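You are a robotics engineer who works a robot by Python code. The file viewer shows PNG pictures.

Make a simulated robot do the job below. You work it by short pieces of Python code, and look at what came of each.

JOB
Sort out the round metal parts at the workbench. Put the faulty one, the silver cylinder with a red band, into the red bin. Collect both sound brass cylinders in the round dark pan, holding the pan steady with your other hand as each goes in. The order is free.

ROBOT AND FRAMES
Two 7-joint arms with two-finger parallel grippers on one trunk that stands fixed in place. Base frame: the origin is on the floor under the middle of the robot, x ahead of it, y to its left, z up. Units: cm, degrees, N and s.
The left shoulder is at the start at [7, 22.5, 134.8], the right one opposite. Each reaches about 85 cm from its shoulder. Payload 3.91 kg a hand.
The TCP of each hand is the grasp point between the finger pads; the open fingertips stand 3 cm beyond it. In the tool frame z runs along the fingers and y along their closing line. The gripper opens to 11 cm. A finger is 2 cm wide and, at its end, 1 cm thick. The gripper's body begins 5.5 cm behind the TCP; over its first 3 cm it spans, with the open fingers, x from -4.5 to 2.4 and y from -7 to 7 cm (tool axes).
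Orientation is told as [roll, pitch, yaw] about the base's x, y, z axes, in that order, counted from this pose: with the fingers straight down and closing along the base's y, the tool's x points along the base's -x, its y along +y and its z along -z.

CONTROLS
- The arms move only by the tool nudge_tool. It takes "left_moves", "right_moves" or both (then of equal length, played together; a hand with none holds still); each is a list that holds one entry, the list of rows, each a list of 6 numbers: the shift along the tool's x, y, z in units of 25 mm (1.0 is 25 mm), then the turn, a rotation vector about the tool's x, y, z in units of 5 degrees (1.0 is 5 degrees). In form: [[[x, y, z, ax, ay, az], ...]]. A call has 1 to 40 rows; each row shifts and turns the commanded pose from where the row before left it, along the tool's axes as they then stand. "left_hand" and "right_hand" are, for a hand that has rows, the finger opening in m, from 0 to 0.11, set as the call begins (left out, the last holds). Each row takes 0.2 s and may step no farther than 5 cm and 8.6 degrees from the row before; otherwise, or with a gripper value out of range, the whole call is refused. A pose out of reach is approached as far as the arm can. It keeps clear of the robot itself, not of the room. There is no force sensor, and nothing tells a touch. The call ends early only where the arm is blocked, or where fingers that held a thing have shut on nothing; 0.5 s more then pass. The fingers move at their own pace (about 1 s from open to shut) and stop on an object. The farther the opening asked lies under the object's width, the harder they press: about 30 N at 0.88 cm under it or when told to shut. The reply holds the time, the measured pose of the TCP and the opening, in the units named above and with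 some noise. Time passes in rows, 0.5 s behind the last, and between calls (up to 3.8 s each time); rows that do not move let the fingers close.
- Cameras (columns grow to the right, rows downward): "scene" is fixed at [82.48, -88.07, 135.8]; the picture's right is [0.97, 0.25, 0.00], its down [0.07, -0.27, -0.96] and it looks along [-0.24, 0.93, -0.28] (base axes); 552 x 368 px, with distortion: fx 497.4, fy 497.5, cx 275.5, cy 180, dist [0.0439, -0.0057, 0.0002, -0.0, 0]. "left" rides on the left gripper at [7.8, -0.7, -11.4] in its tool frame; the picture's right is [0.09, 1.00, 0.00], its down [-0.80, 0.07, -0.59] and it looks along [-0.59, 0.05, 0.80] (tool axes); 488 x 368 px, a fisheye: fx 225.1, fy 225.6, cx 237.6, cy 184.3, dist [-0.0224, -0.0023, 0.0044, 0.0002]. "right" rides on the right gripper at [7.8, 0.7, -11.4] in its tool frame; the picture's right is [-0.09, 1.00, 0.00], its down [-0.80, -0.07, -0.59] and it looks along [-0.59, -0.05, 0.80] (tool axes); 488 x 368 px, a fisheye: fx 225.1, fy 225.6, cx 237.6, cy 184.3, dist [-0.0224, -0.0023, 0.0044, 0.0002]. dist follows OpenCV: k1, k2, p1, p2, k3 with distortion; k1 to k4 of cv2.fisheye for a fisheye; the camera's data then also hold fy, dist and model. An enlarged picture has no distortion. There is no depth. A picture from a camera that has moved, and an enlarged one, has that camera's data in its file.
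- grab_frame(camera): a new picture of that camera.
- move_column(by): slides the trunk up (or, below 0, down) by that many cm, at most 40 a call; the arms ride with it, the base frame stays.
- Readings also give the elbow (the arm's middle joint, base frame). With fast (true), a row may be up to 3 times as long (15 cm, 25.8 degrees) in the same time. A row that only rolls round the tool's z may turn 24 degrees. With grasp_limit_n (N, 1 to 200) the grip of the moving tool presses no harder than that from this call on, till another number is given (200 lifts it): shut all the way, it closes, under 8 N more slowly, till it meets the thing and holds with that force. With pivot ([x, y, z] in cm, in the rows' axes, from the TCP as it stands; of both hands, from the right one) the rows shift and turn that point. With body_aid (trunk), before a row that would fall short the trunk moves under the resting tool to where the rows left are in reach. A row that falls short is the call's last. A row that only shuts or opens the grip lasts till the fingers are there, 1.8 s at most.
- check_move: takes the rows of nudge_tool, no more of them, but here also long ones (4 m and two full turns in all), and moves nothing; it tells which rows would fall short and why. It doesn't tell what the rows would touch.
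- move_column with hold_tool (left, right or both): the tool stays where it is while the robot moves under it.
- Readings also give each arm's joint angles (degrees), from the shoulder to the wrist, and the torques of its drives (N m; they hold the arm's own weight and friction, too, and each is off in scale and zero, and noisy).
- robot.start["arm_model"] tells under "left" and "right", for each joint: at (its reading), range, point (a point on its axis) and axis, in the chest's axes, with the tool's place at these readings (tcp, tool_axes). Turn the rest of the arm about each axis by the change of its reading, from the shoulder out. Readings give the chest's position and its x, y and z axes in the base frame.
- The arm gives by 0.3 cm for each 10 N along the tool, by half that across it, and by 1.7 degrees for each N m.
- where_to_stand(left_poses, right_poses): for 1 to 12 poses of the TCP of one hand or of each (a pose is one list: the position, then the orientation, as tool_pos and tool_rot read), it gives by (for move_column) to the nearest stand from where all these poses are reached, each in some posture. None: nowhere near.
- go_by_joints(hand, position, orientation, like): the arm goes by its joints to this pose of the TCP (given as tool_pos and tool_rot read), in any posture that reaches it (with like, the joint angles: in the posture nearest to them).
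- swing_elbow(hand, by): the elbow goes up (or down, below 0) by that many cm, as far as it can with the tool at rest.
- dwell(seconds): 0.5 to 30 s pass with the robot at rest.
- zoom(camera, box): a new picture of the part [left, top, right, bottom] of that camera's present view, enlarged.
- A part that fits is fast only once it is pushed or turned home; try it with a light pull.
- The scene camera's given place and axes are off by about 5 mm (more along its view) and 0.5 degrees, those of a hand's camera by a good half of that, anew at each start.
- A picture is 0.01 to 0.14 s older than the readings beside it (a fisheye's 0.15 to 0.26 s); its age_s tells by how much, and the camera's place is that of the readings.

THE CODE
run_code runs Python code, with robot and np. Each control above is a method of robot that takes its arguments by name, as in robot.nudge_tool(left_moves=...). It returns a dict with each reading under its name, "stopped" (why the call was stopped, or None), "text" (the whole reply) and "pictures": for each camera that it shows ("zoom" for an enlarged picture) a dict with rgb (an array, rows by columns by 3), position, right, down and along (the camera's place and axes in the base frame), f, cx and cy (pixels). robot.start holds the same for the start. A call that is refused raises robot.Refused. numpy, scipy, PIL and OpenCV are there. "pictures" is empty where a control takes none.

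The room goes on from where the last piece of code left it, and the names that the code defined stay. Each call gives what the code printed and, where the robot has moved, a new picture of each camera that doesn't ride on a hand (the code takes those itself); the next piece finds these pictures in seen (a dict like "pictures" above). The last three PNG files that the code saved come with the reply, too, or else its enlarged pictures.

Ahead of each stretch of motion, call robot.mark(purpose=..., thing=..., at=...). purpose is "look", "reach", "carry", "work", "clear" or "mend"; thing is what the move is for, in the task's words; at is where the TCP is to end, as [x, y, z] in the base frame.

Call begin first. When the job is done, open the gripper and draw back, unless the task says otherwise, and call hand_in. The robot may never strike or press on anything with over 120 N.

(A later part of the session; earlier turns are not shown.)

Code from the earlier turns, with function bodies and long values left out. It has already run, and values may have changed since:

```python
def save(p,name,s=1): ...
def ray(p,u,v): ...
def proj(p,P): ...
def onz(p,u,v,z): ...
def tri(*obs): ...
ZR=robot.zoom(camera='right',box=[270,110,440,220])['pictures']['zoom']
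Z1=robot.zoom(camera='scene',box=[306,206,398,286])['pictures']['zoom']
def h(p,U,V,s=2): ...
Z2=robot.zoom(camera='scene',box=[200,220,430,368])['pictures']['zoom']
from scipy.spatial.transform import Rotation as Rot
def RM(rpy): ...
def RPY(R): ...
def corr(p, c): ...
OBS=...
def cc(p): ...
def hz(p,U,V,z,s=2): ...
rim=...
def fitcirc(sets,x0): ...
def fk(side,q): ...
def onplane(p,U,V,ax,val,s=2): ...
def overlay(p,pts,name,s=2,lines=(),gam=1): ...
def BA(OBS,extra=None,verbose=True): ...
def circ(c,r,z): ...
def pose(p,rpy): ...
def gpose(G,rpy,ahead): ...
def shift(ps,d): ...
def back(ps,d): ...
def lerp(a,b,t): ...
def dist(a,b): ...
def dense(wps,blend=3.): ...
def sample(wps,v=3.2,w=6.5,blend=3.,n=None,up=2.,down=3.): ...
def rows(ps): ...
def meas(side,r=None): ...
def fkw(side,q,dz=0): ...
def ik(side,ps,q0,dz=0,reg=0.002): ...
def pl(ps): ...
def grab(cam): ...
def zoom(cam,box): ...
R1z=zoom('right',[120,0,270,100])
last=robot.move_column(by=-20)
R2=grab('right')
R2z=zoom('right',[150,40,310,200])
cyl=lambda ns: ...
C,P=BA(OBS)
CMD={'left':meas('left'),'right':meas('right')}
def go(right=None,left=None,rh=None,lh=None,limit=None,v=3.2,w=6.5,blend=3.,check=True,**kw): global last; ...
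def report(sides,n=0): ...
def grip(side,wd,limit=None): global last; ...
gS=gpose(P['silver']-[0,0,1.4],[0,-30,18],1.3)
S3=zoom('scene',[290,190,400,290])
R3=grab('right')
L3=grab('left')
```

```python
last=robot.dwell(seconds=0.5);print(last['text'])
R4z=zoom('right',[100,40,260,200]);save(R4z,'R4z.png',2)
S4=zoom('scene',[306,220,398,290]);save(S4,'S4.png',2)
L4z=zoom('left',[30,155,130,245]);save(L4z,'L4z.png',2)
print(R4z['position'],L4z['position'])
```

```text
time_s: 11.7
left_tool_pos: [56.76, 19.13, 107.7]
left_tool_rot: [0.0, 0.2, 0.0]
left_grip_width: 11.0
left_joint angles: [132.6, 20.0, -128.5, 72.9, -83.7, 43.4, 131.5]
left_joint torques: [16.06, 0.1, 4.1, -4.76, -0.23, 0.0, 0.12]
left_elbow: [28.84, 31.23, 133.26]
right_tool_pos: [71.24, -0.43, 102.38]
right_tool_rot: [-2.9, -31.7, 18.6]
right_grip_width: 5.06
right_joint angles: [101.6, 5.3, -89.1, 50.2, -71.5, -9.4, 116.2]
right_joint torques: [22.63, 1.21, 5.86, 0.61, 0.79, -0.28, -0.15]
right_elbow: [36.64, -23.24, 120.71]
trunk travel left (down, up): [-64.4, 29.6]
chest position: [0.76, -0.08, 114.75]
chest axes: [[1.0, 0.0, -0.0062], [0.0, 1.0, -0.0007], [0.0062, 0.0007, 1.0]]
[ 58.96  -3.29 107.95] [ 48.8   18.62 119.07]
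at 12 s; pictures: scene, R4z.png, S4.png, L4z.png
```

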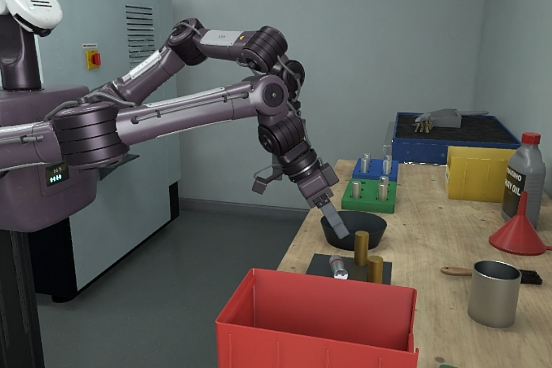

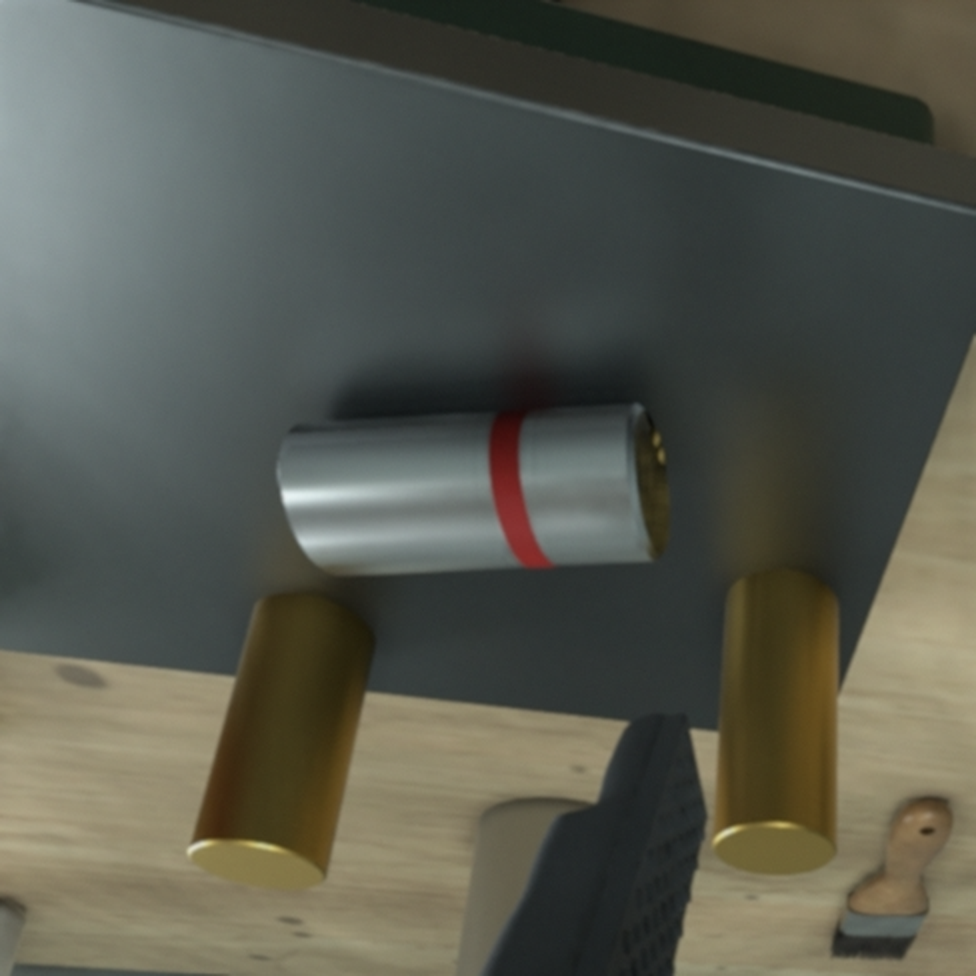

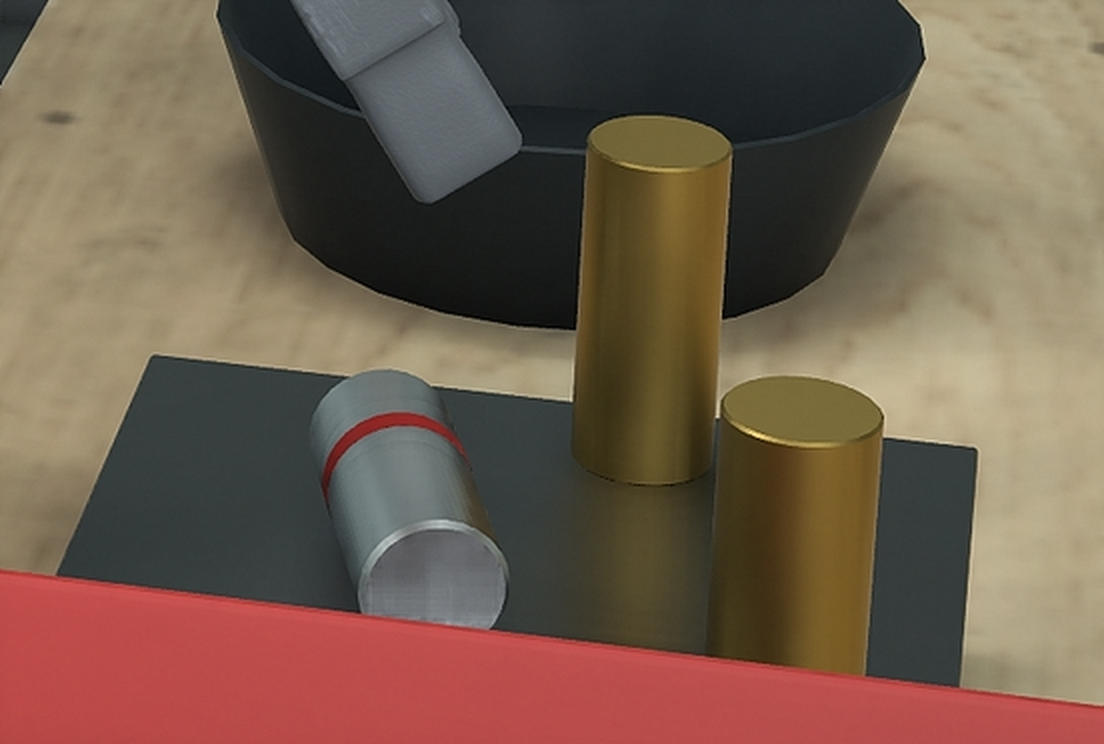

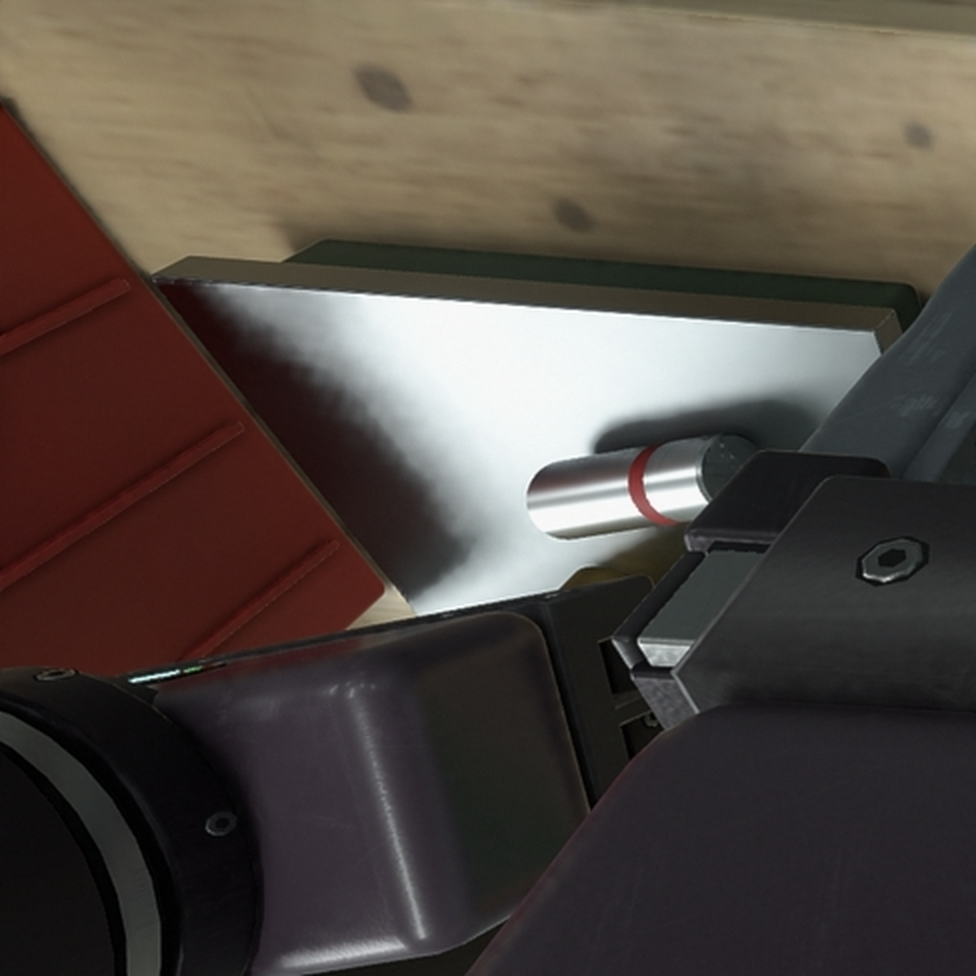

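```python
zp=P['p1'][2]
print(tri(h(cc(R4z),650,483),h(cc(L4z),728,468)),hz(R4z,650,483,zp+1.25),hz(L4z,728,468,zp+1.25))
print(tri(h(cc(S4),435,587),h(cc(R4z),315,500)),hz(S4,435,587,zp+1.25),hz(R4z,315,500,zp+1.25))
print('A,B via R4z',hz(R4z,257,865,P['A'][2]),hz(R4z,774,848,P['A'][2]))
def ring(c,ax,r):
    ax=ax/np.linalg.norm(ax);a=np.cross(ax,[0,0,1.]);a/=np.linalg.norm(a);b=np.cross(ax,a);t=np.linspace(0,2*np.pi,49)[:,None]
    return c+r*(np.cos(t)*a+np.sin(t)*b)
e1=hz(R4z,650,483,zp+1.25);e2=hz(R4z,315,500,zp+1.25)
print(np.linalg.norm(e1-e2),np.degrees(np.arctan2(-(e1-e2)[0],(e1-e2)[1])))
LL=[ring(e,e1-e2,1.25) for e in (e1,e2)]+cyl(['A','B'])
overlay(R4z,[],'R4z.png',lines=LL);overlay(S4,[],'S4.png',lines=LL)
```

```text
(array([72.46, -3.82, 95.05]), [0.13, 0.13]) [73.03 -3.84 94.69] [72.64 -4.06 94.69]
(array([74.25, -9.58, 94.93]), [0.17, 0.17]) [74.11 -9.39 94.69] [74.77 -9.68 94.69]
A,B via R4z [ 80.69 -11.42  99.48] [77.44 -0.85 99.48]
6.093701666474983 16.591173102465287
at 12 s; pictures: R4z.png, S4.png
```

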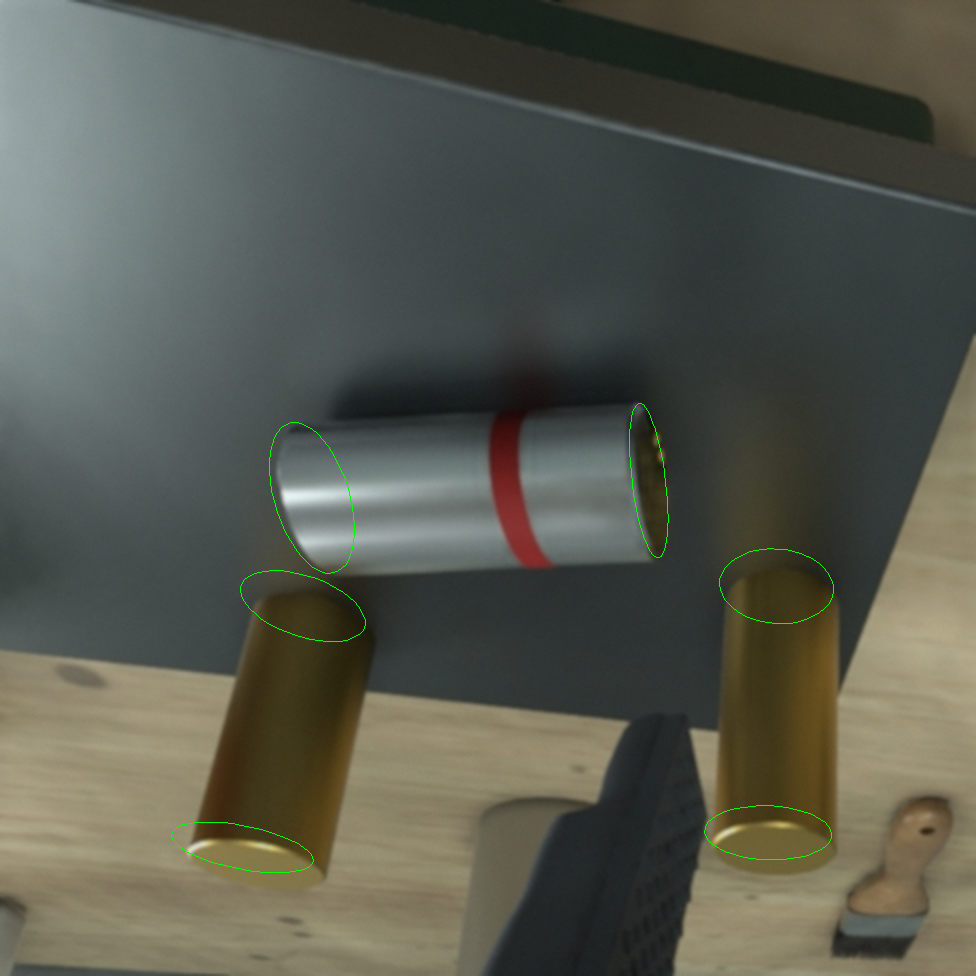

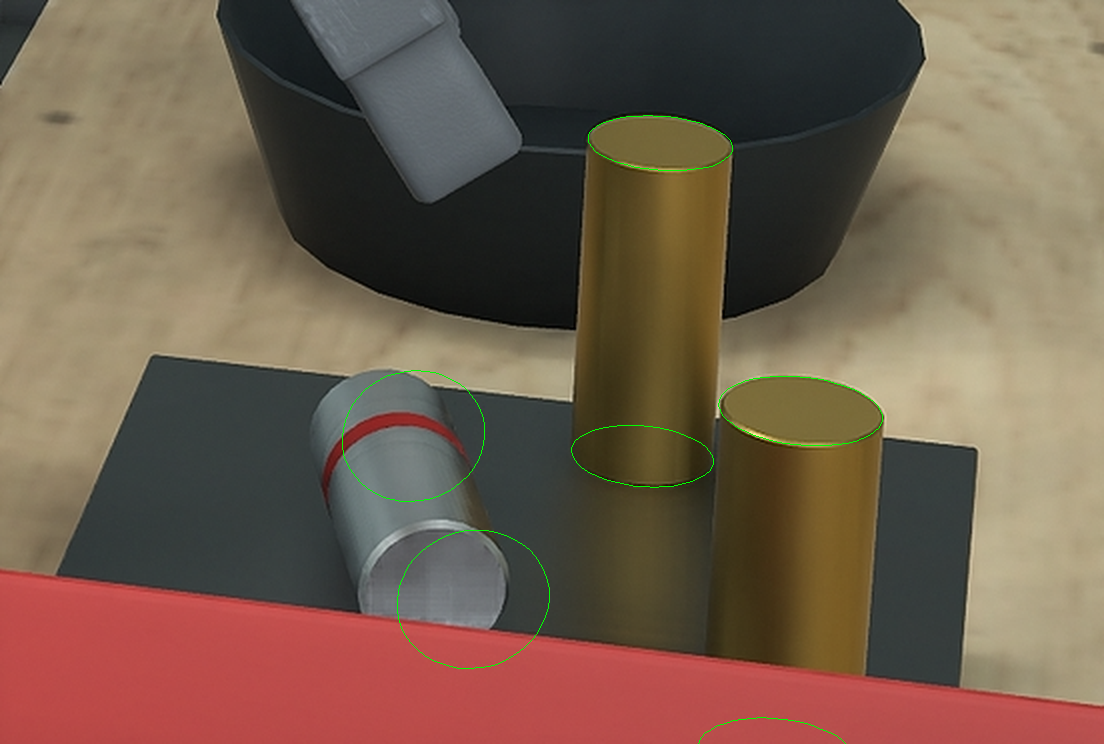

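```python
CMD['right']=meas('right')
def lying(c,tilt,yaw):
    R=RM([0,-tilt,yaw]);return (np.array(c,float)-R@np.array([0.25,0,2.45]),R)
cS=np.array([73.3,-6.67,zp+1.27]);yS=16.7
gS=lying(cS,30,yS)
robot.mark(purpose='mend',thing='tipped-over silver cylinder with a red band',at=pl(gS)[:3])
go(right=[shift(gS,[-0.8,-0.2,3.8])],rh=0.10,v=1.6,up=3)
ax=RM([0,0,yS])[:,1]
LL=[ring(cS+s*2.95*ax,ax,1.25) for s in (1,-1)]+cyl(['A','B'])
R5z=zoom('right',[140,60,340,240]);overlay(R5z,[],'R5z.png',lines=LL)
S5=zoom('scene',[296,205,406,295]);overlay(S5,[],'S5.png',lines=LL)
```

```text
right rows 8 t 13.6 [ 71.16  -7.19 100.73] [-0.1, -30.5, 16.9] err [-0.37 -0.03 -0.03] [ 0.06 -0.5   0.15] grip 10.02 [98.9, 16.6, -87.2, 57.6, -71.0, -8.4, 113.0] [22.94, 1.26, 6.0, 1.17, 0.92, -0.19, -0.18] elbow [36.22, -29.07, 119.54] chest [0.57, -0.06, 114.83] None
at 14 s; pictures: scene, R5z.png, S5.png
```

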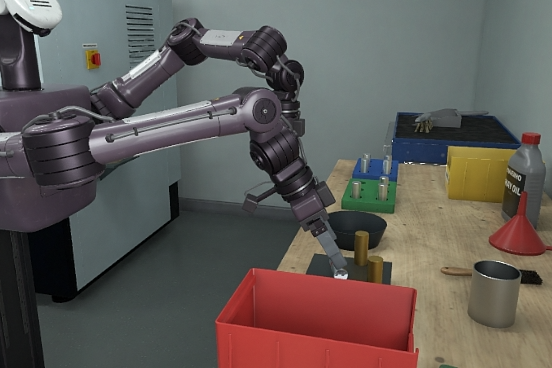

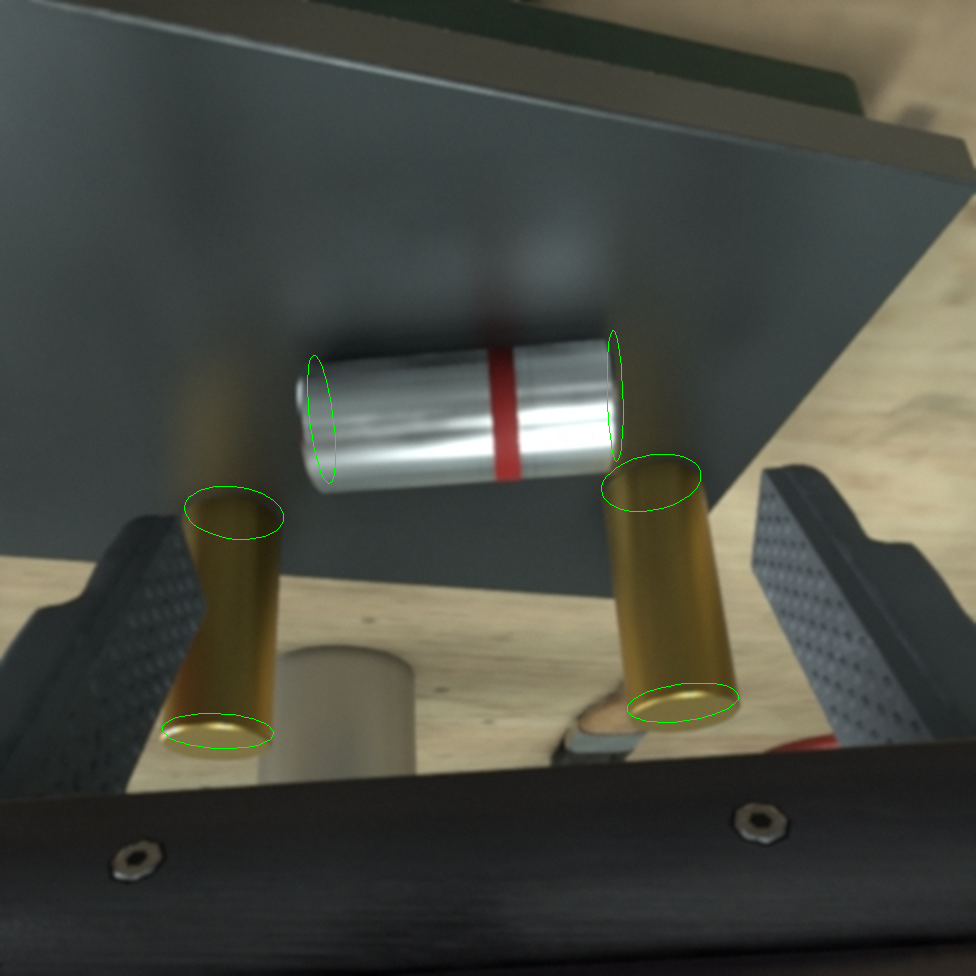

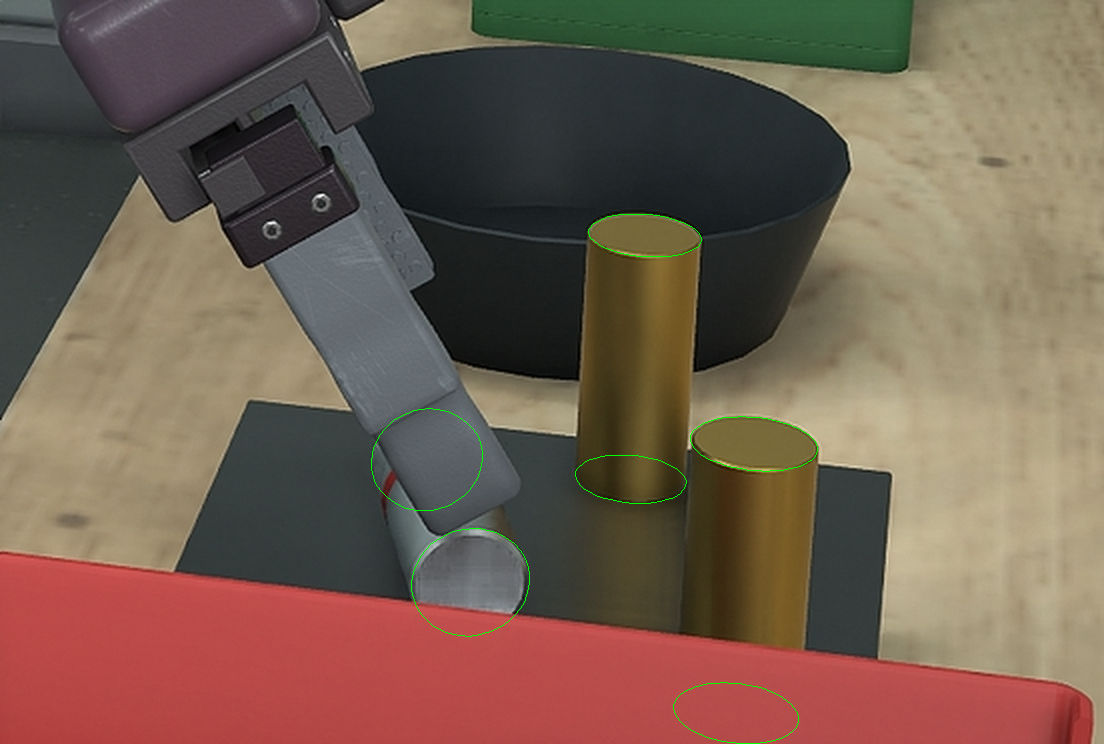

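```python
CMD['right']=shift(meas('right'),[0.08,0,0])
cS=cS+[0.05,-0.06,0];gS=lying(cS,30,yS)
go(right=[gS],v=1.0)
LL=[ring(cS+s*2.95*ax,ax,1.25) for s in (1,-1)]+cyl(['A','B'])
R6z=zoom('right',[140,60,340,240]);overlay(R6z,[],'R6z.png',lines=LL)
S6=zoom('scene',[296,205,406,295]);overlay(S6,[],'S6.png',lines=LL)
```

```text
right rows 7 t 15.2 [72.45 -7.04 97.15] [0.1, -30.1, 16.7] err [ 0.07 -0.02  0.19] [ 0.11 -0.07  0.05] grip 10.03 [95.9, 14.6, -90.0, 53.7, -66.4, -7.7, 111.1] [22.84, -0.02, 5.25, 0.22, 1.02, 0.05, -0.24] elbow [36.49, -27.96, 117.61] chest [0.56, -0.08, 115.01] None
at 15 s; pictures: scene, R6z.png, S6.png
```

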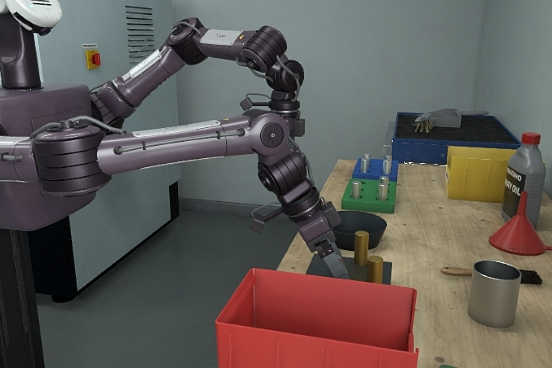

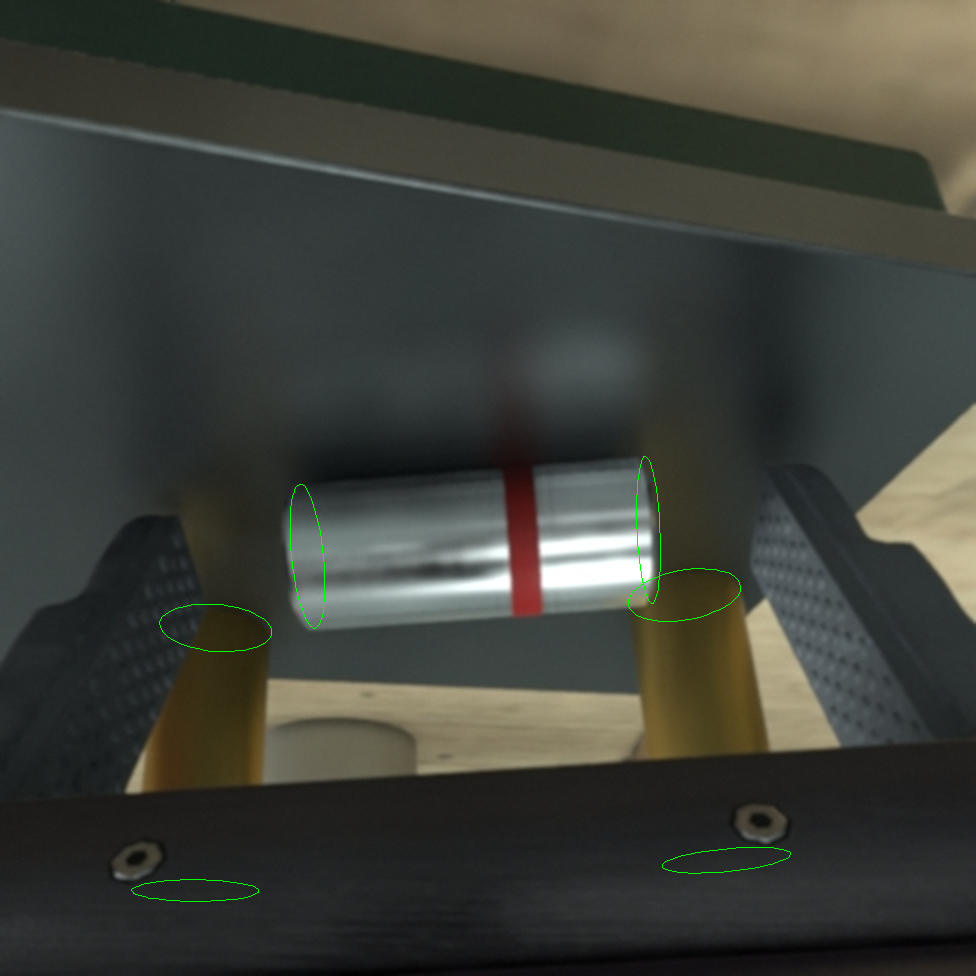

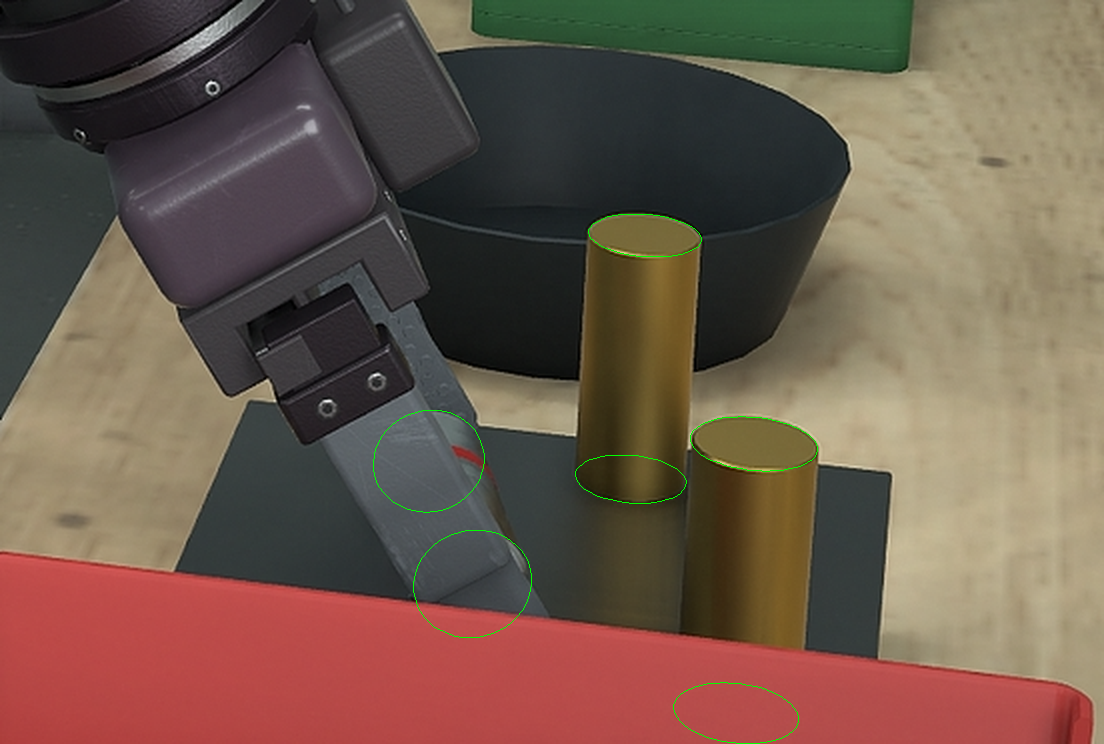

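```python
d=CMD['right'][1].T@np.array([0,-0.04,-0.2])/2.5
last=robot.nudge_tool(right_moves=[[list(map(float,d))+[0,0,0]]+[[0]*6]*3],right_hand=0.0,grasp_limit_n=20);report(['right'])
R7z=zoom('right',[140,60,340,240]);overlay(R7z,[],'R7z.png',lines=LL)
```

```text
right rows 0 t 16.9 [72.32 -7.15 97.17] [0.0, -29.8, 16.6] err [-0.06 -0.13  0.21] [-0.06  0.19 -0.1 ] grip 5.91 [95.9, 14.2, -90.1, 52.9, -66.6, -7.6, 111.0] [19.26, 0.74, 4.42, 0.69, 0.74, -0.11, -0.19] elbow [36.29, -28.0, 117.86] chest [0.52, -0.01, 115.09] None
at 17 s; pictures: scene, R7z.png
```

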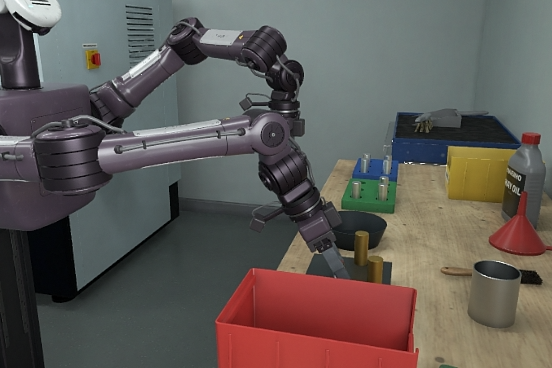

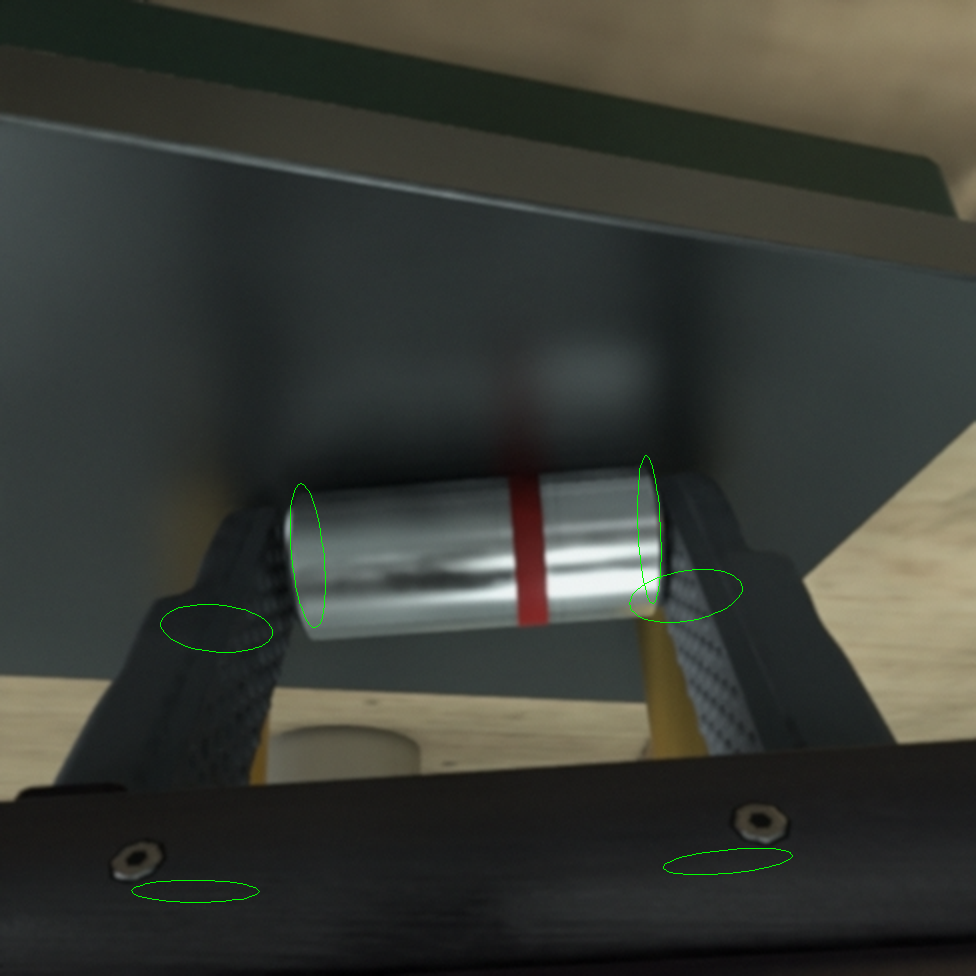

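```python
CMD['right']=shift(CMD['right'],[0,-0.04,-0.2])
gS_cmd=CMD['right']
inS=gS_cmd[1].T@(cS-gS_cmd[0]);print('in hand',inS)
def boxpts(x,y,z,st=.5):
    g=[np.linspace(a,b,max(2,int((b-a)/st)+2)) for a,b in (x,y,z)]
    X=np.stack(np.meshgrid(*g,indexing='ij'),-1);m=np.ones(X.shape[:3],bool);m[1:-1,1:-1,1:-1]=False
    return X[m]
def hand_pts(op,side='right'):
    o=op/2;cy=.7 if side=='right' else -.7
    L=[boxpts((-1,1),(o,o+1),(0,3)),boxpts((-1,1),(-o-1,-o),(0,3)),boxpts((-1.15,1.15),(o,o+1.4),(-4.1,.2)),boxpts((-1.15,1.15),(-o-1.4,-o),(-4.1,.2)),
       boxpts((-1.5,1.5),(o,o+1.5),(-6.5,-4.1)),boxpts((-1.5,1.5),(-o-1.5,-o),(-6.5,-4.1)),boxpts((-2.4,2.4),(-5.4,5.4),(-10.3,-5.3)),boxpts((-4.5,-2.4),(-1.8,1.8),(-9.5,-5.5)),boxpts((3,7.5),(cy-.6,cy+.6),(-12.8,-11.9))]
    c=boxpts((-1.25,1.25),(-1.4,1.4),(-1.25,1.25))@Rot.from_euler('y',-36,degrees=True).as_matrix().T+[8.5,cy,-12.35];L.append(c)
    a=np.linspace(0,2*np.pi,40)
    for z in np.arange(-10.3,-23,-.7): 
        r=3.6 if z>-14 else 4.2
        L.append(np.stack([r*np.cos(a),r*np.sin(a),z+0*a],1))
    return np.concatenate(L)
def world(ps,pts): return ps[0]+pts@ps[1].T
def dbox(X,lo,hi): return np.linalg.norm(np.maximum(np.maximum(np.array(lo)-X,X-np.array(hi)),0),axis=1).min()
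BIN={'near':([62.5,-39.6,89],[63.1,-24.7,102]),'ledge':([62.5,-39.6,99],[63.7,-24.7,101.4]),'left':([62.5,-25.2,89],[86,-24.6,102]),'right':([62.5,-39.7,89],[86,-39.1,102])}
def at_obj(c,rpy,inh): R=RM(rpy);return (np.array(c,float)-R@inh,R)
for x in (70.5,71.3,72):
  for t in (15,18,21):
    ps=at_obj([x,-32.15,91.2],[0,-t,0],inS);X=world(ps,hand_pts(7.5))
    print(x,t,{k:round(float(dbox(X,*b)),2) for k,b in BIN.items()},robot.check_move(right_moves=[rows([CMD['right'],at_obj([x,-32.15,106],[0,-t-3,0],inS),ps])])['text'][:120])
```

```text
in hand [0.14 0.04 2.28]
70.5 15 {'near': 0.92, 'ledge': 1.08, 'left': 1.59, 'right': 1.51} every row is in reach
70.5 18 {'near': 0.24, 'ledge': 0.7, 'left': 1.59, 'right': 1.51} every row is in reach
70.5 21 {'near': 0.0, 'ledge': 0.31, 'left': 1.59, 'right': 1.51} every row is in reach
71.3 15 {'near': 1.48, 'ledge': 1.46, 'left': 1.59, 'right': 1.51} every row is in reach
71.3 18 {'near': 1.03, 'ledge': 0.81, 'left': 1.59, 'right': 1.51} every row is in reach
71.3 21 {'near': 0.42, 'ledge': 0.31, 'left': 1.59, 'right': 1.51} every row is in reach
72 15 {'near': 1.29, 'ledge': 1.7, 'left': 1.59, 'right': 1.51} every row is in reach
72 18 {'near': 0.99, 'ledge': 1.32, 'left': 1.59, 'right': 1.51} every row is in reach
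72 21 {'near': 0.7, 'ledge': 0.64, 'left': 1.59, 'right': 1.51} every row is in reach
at 17 s; pictures: scene
```

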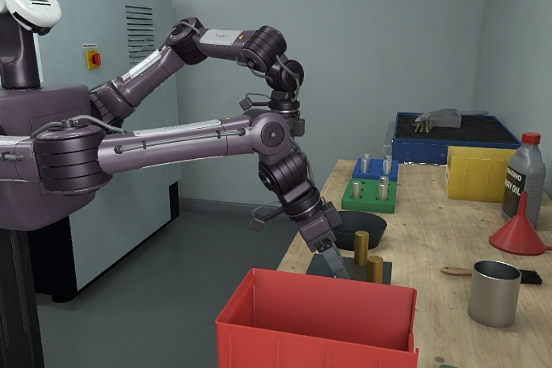

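```python
pS=at_obj([71.3,-32.15,91.2],[0,-15,0],inS)
W=[at_obj([72,-7.5,106],[0,-28,14],inS),at_obj([71.3,-32.15,105.2],[0,-18,0],inS)]
print(min(dbox(world(p,hand_pts(6)),*b) for p in sample([CMD['right']]+W,1.0,blend=6) for b in BIN.values()))
robot.mark(purpose='carry',thing='silver cylinder with a red band into the red bin',at=pl(pS)[:3])
go(right=W,v=2.8,blend=6,up=4,down=5)
def rect(x0,x1,y0,y1,z):
    c=np.array([[x0,y0,z],[x1,y0,z],[x1,y1,z],[x0,y1,z],[x0,y0,z]]);return np.concatenate([np.linspace(a,b,15) for a,b in zip(c[:-1],c[1:])])
BL=[rect(62.6,85.8,-39.6,-24.7,101.95),rect(63.2,85.5,-39,-25.3,89.85)]
R8=grab('right');overlay(R8,[],'R8.png',lines=BL)
R8z=zoom('right',[140,20,340,220]);save(R8z,'R8z.png',2)
```

```text
2.3600092318330557
right rows 17 t 21.2 [ 70.81 -32.14 107.37] [0.1, -17.7, -0.1] err [ 0.08  0.05 -0.04] [ 0.1   0.3  -0.07] grip 5.91 [116.7, 18.9, -127.0, 33.1, -77.3, 33.1, 105.4] [23.02, -1.36, 1.99, -3.52, 0.58, 0.02, -0.24] elbow [33.37, -30.86, 126.75] chest [0.49, -0.05, 114.99] None
at 21 s; pictures: scene, R8.png, R8z.png
```

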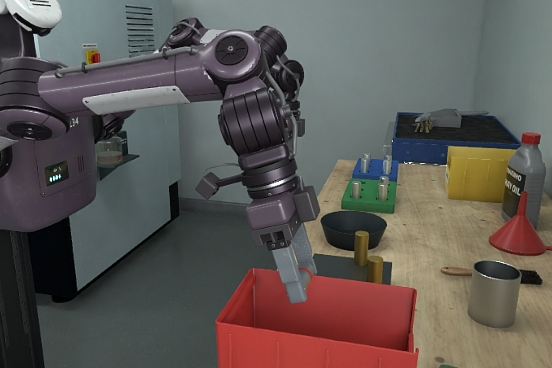

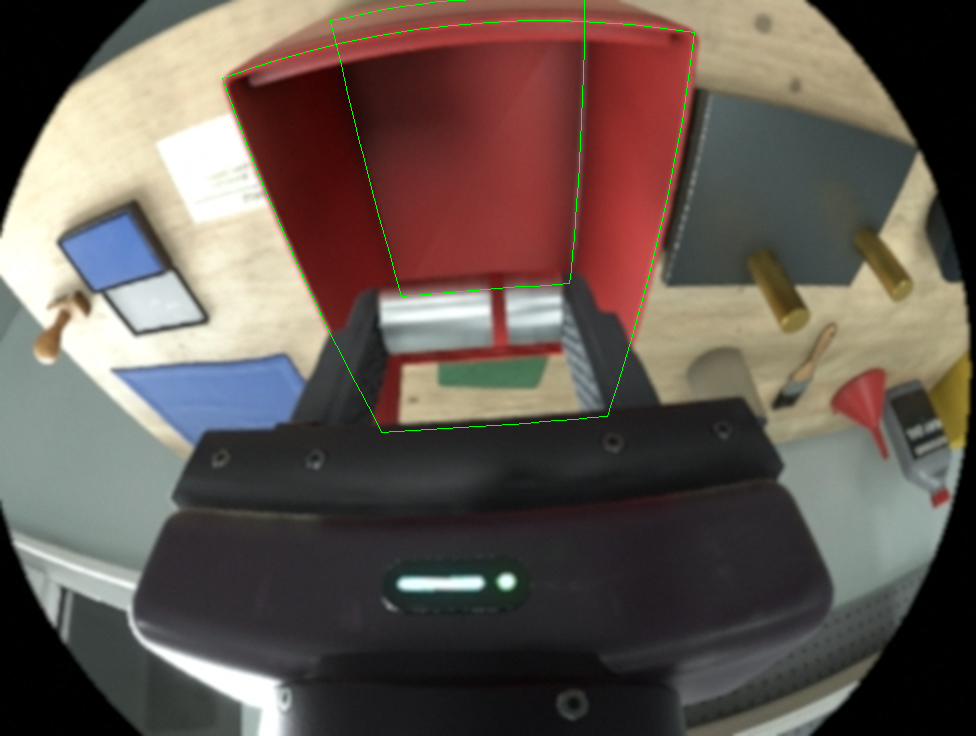

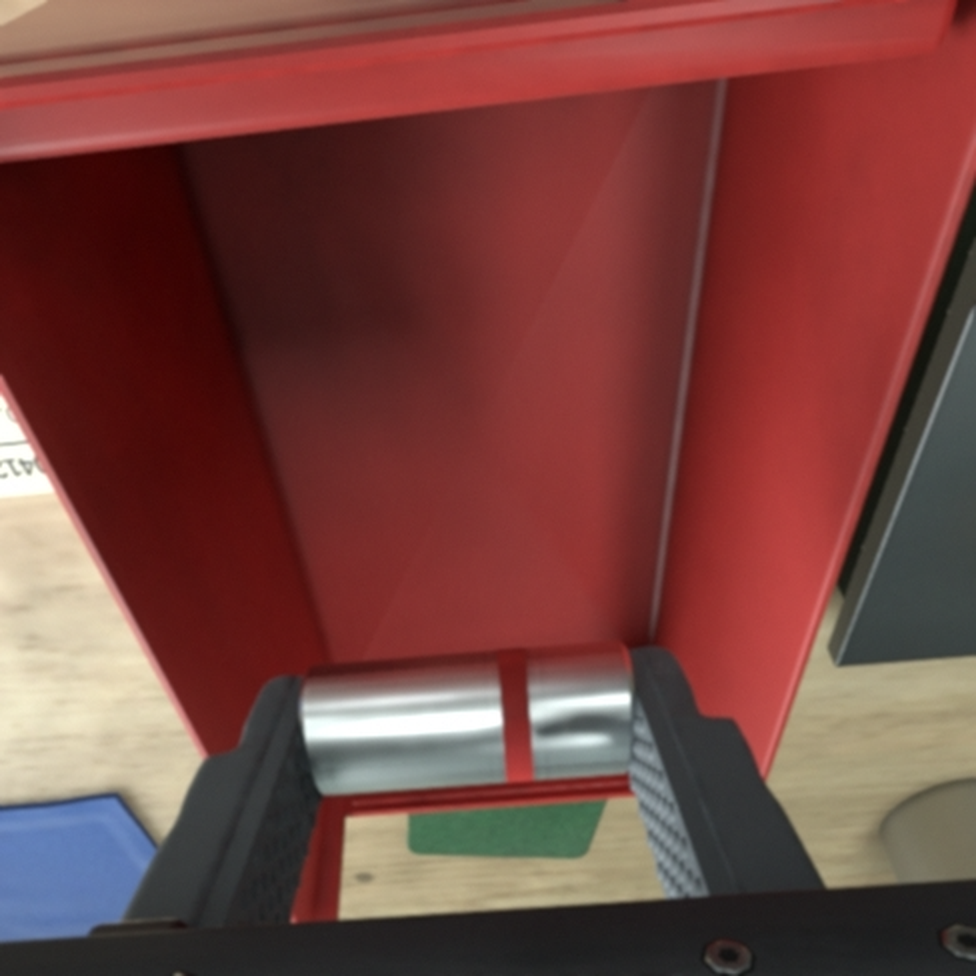

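```python
pS=at_obj([71.3,-32.15,91.1],[0,-15,0],inS)
print(min(dbox(world(p,hand_pts(6)),*b) for p in sample([CMD['right'],pS],1.0) for b in BIN.values()))
go(right=[pS],v=1.6,up=3,down=6)
R9z=zoom('right',[120,40,360,240]);overlay(R9z,[],'R9z.png',gam=.8)
S9=zoom('scene',[170,200,430,368]);save(S9,'S9.png',2)
```

```text
1.381483496891939
right rows 13 t 24.2 [ 70.83 -32.3   93.62] [0.0, -14.6, -0.2] err [-0.01 -0.11  0.28] [ 0.   0.4 -0.2] grip 5.91 [105.0, 24.2, -123.6, 41.5, -66.3, 24.4, 112.7] [20.46, -1.65, 2.43, -1.8, 0.4, 0.08, -0.21] elbow [34.69, -33.12, 120.71] chest [0.49, 0.06, 114.81] None
at 24 s; pictures: scene, R9z.png, S9.png
```

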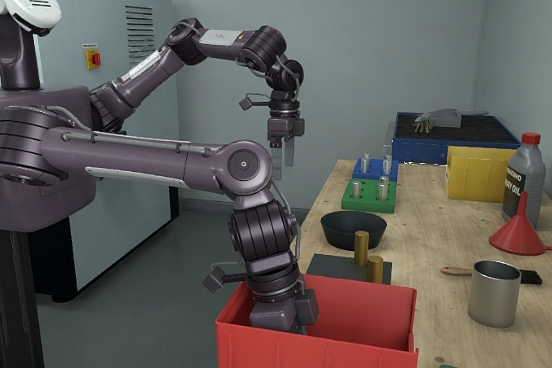

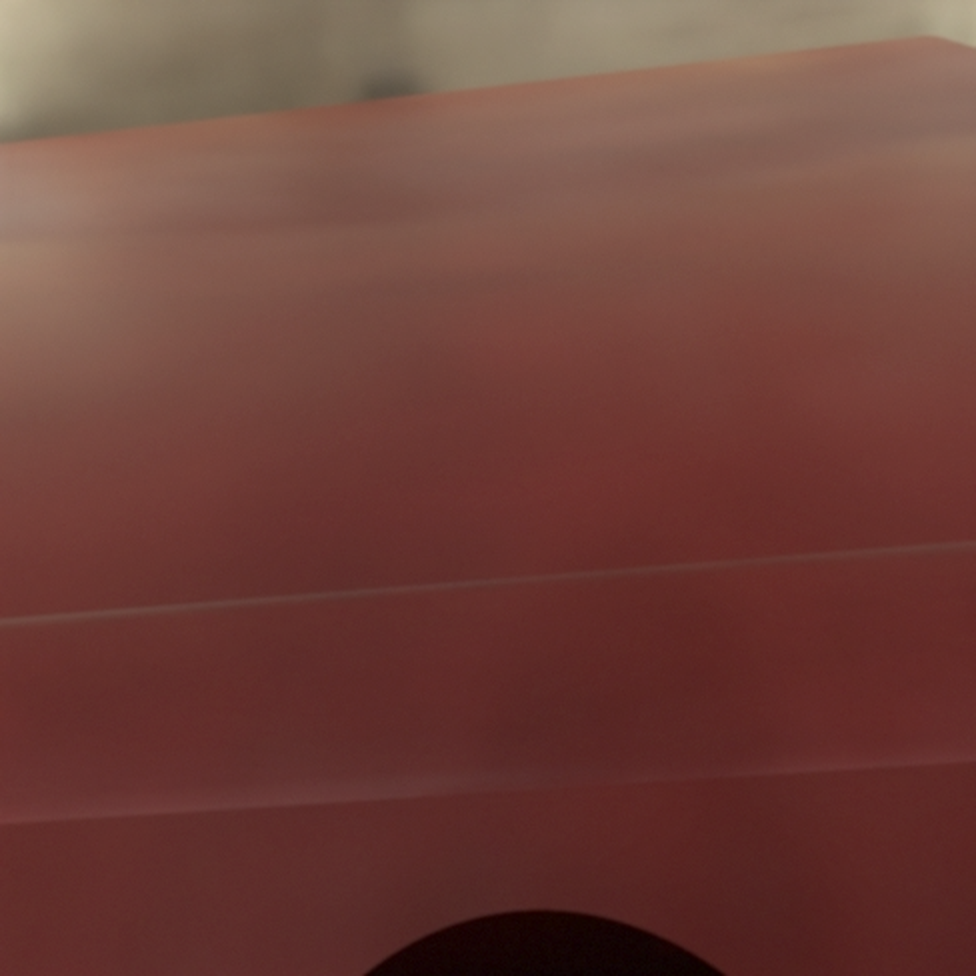

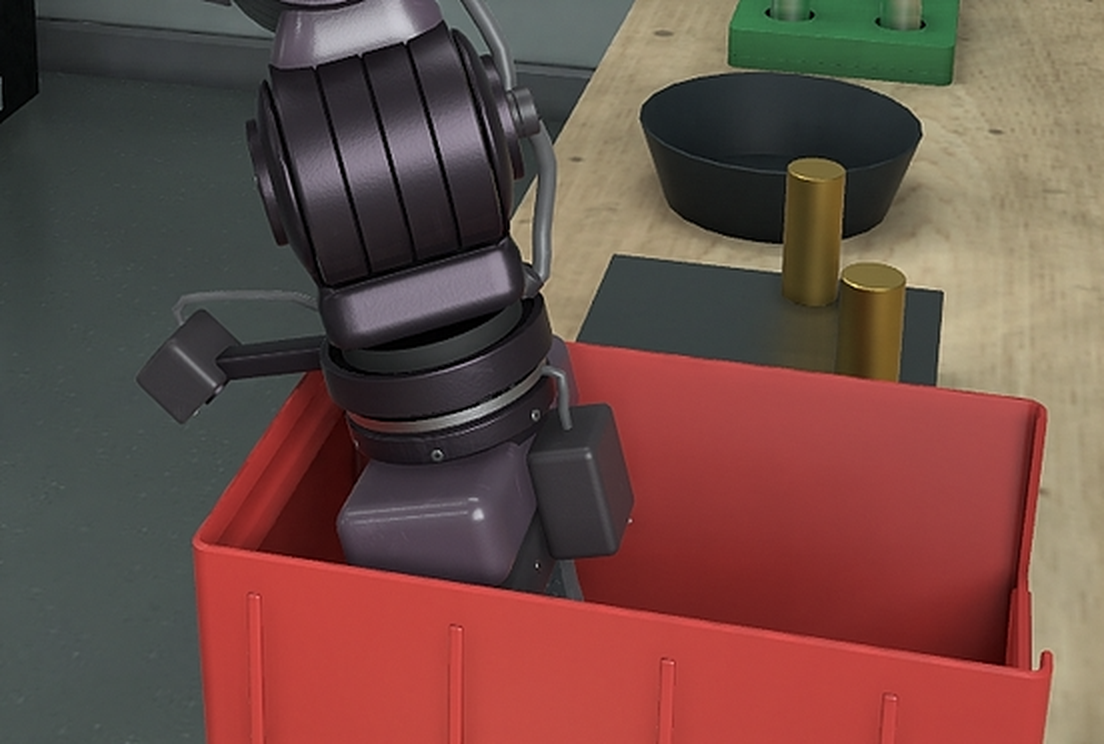

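```python
upS=at_obj([71.3,-32.15,105.2],[0,-22,0],inS)
print(min(dbox(world(p,hand_pts(7.5)),*b) for p in sample([CMD['right'],upS],1.0) for b in BIN.values()))
robot.mark(purpose='clear',thing='silver cylinder in the red bin',at=pl(upS)[:3])
grip('right',0.075)
go(right=[upS],v=2.2,up=4,down=3)
R10=grab('right');overlay(R10,[],'R10.png',lines=BL+cyl(['A','B']))
print(fitcirc(list(rim.values())[:2],[72,17,95,7]))
```

```text
1.381483496891939
right rows 0 t 24.7 [ 70.78 -32.34  93.48] [0.0, -14.7, -0.2] err [-0.06 -0.15  0.14] [ 0.   0.3 -0.2] grip 7.47 [104.9, 24.2, -123.6, 41.5, -66.2, 24.3, 112.7] [20.47, -0.91, 3.0, -0.87, 0.41, 0.24, -0.18] elbow [34.69, -33.12, 120.71] chest [0.5, 0.01, 114.8] None
right rows 10 t 27.2 [ 70.59 -32.31 107.48] [0.2, -21.6, -0.2] err [ 0.02 -0.12  0.11] [ 0.19  0.4  -0.13] grip 7.47 [118.1, 27.0, -118.9, 45.3, -74.8, 22.3, 110.0] [21.69, -2.21, 3.55, -2.31, 0.68, -0.09, -0.21] elbow [31.89, -34.87, 127.26] chest [0.54, -0.06, 114.89] None
(array([73.42, 18.88, 94.04,  7.52]), array([-0.01,  0.01, -0.02,  0.01, -0.03, -0.02, -0.01, -0.  ,  0.04,  0.07,  0.04,  0.02,  0.03,  0.01,  0.02,  0.  ,  0.02,  0.02,  0.01, -0.02,
        0.01,  0.01, -0.04,  0.02,  0.09, -0.08, -0.13, -0.07, -0.02]))
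at 27 s; pictures: scene, R10.png
```

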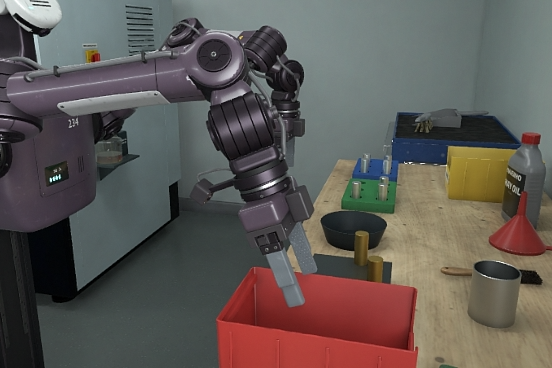

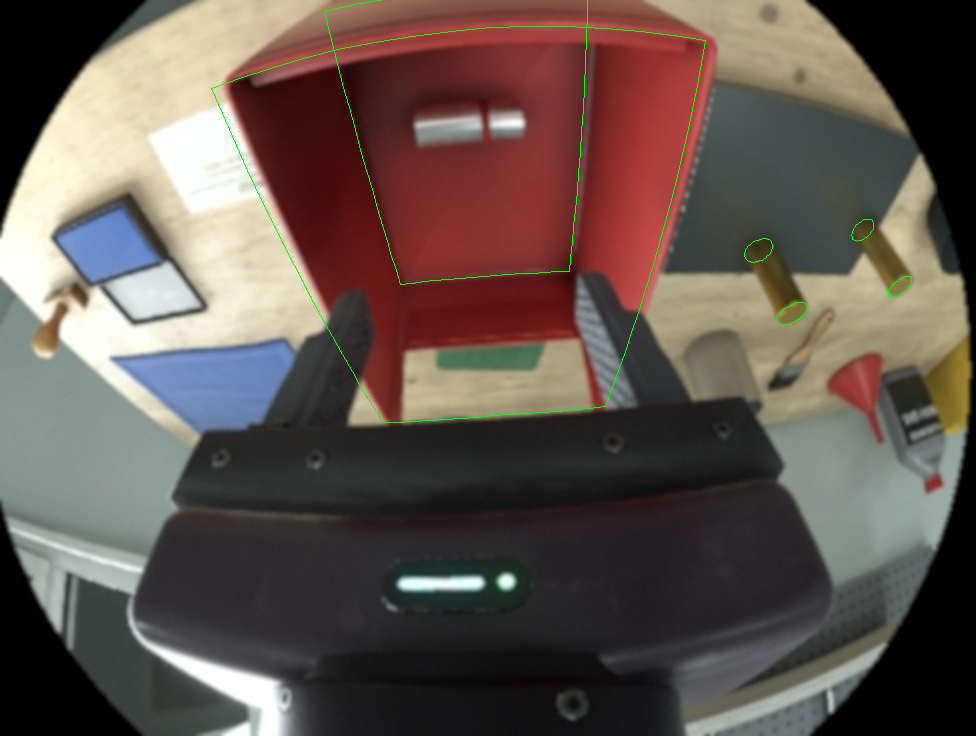

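```python
S10=zoom('scene',[170,200,430,368])
overlay(S9,[],'S9.png',lines=BL[:1]);overlay(S10,[],'S10.png',lines=BL[:1]);overlay(Z2,[],'Z2.png',lines=BL[:1])
```

```text
at 27 s; pictures: S9.png, S10.png, Z2.png
```

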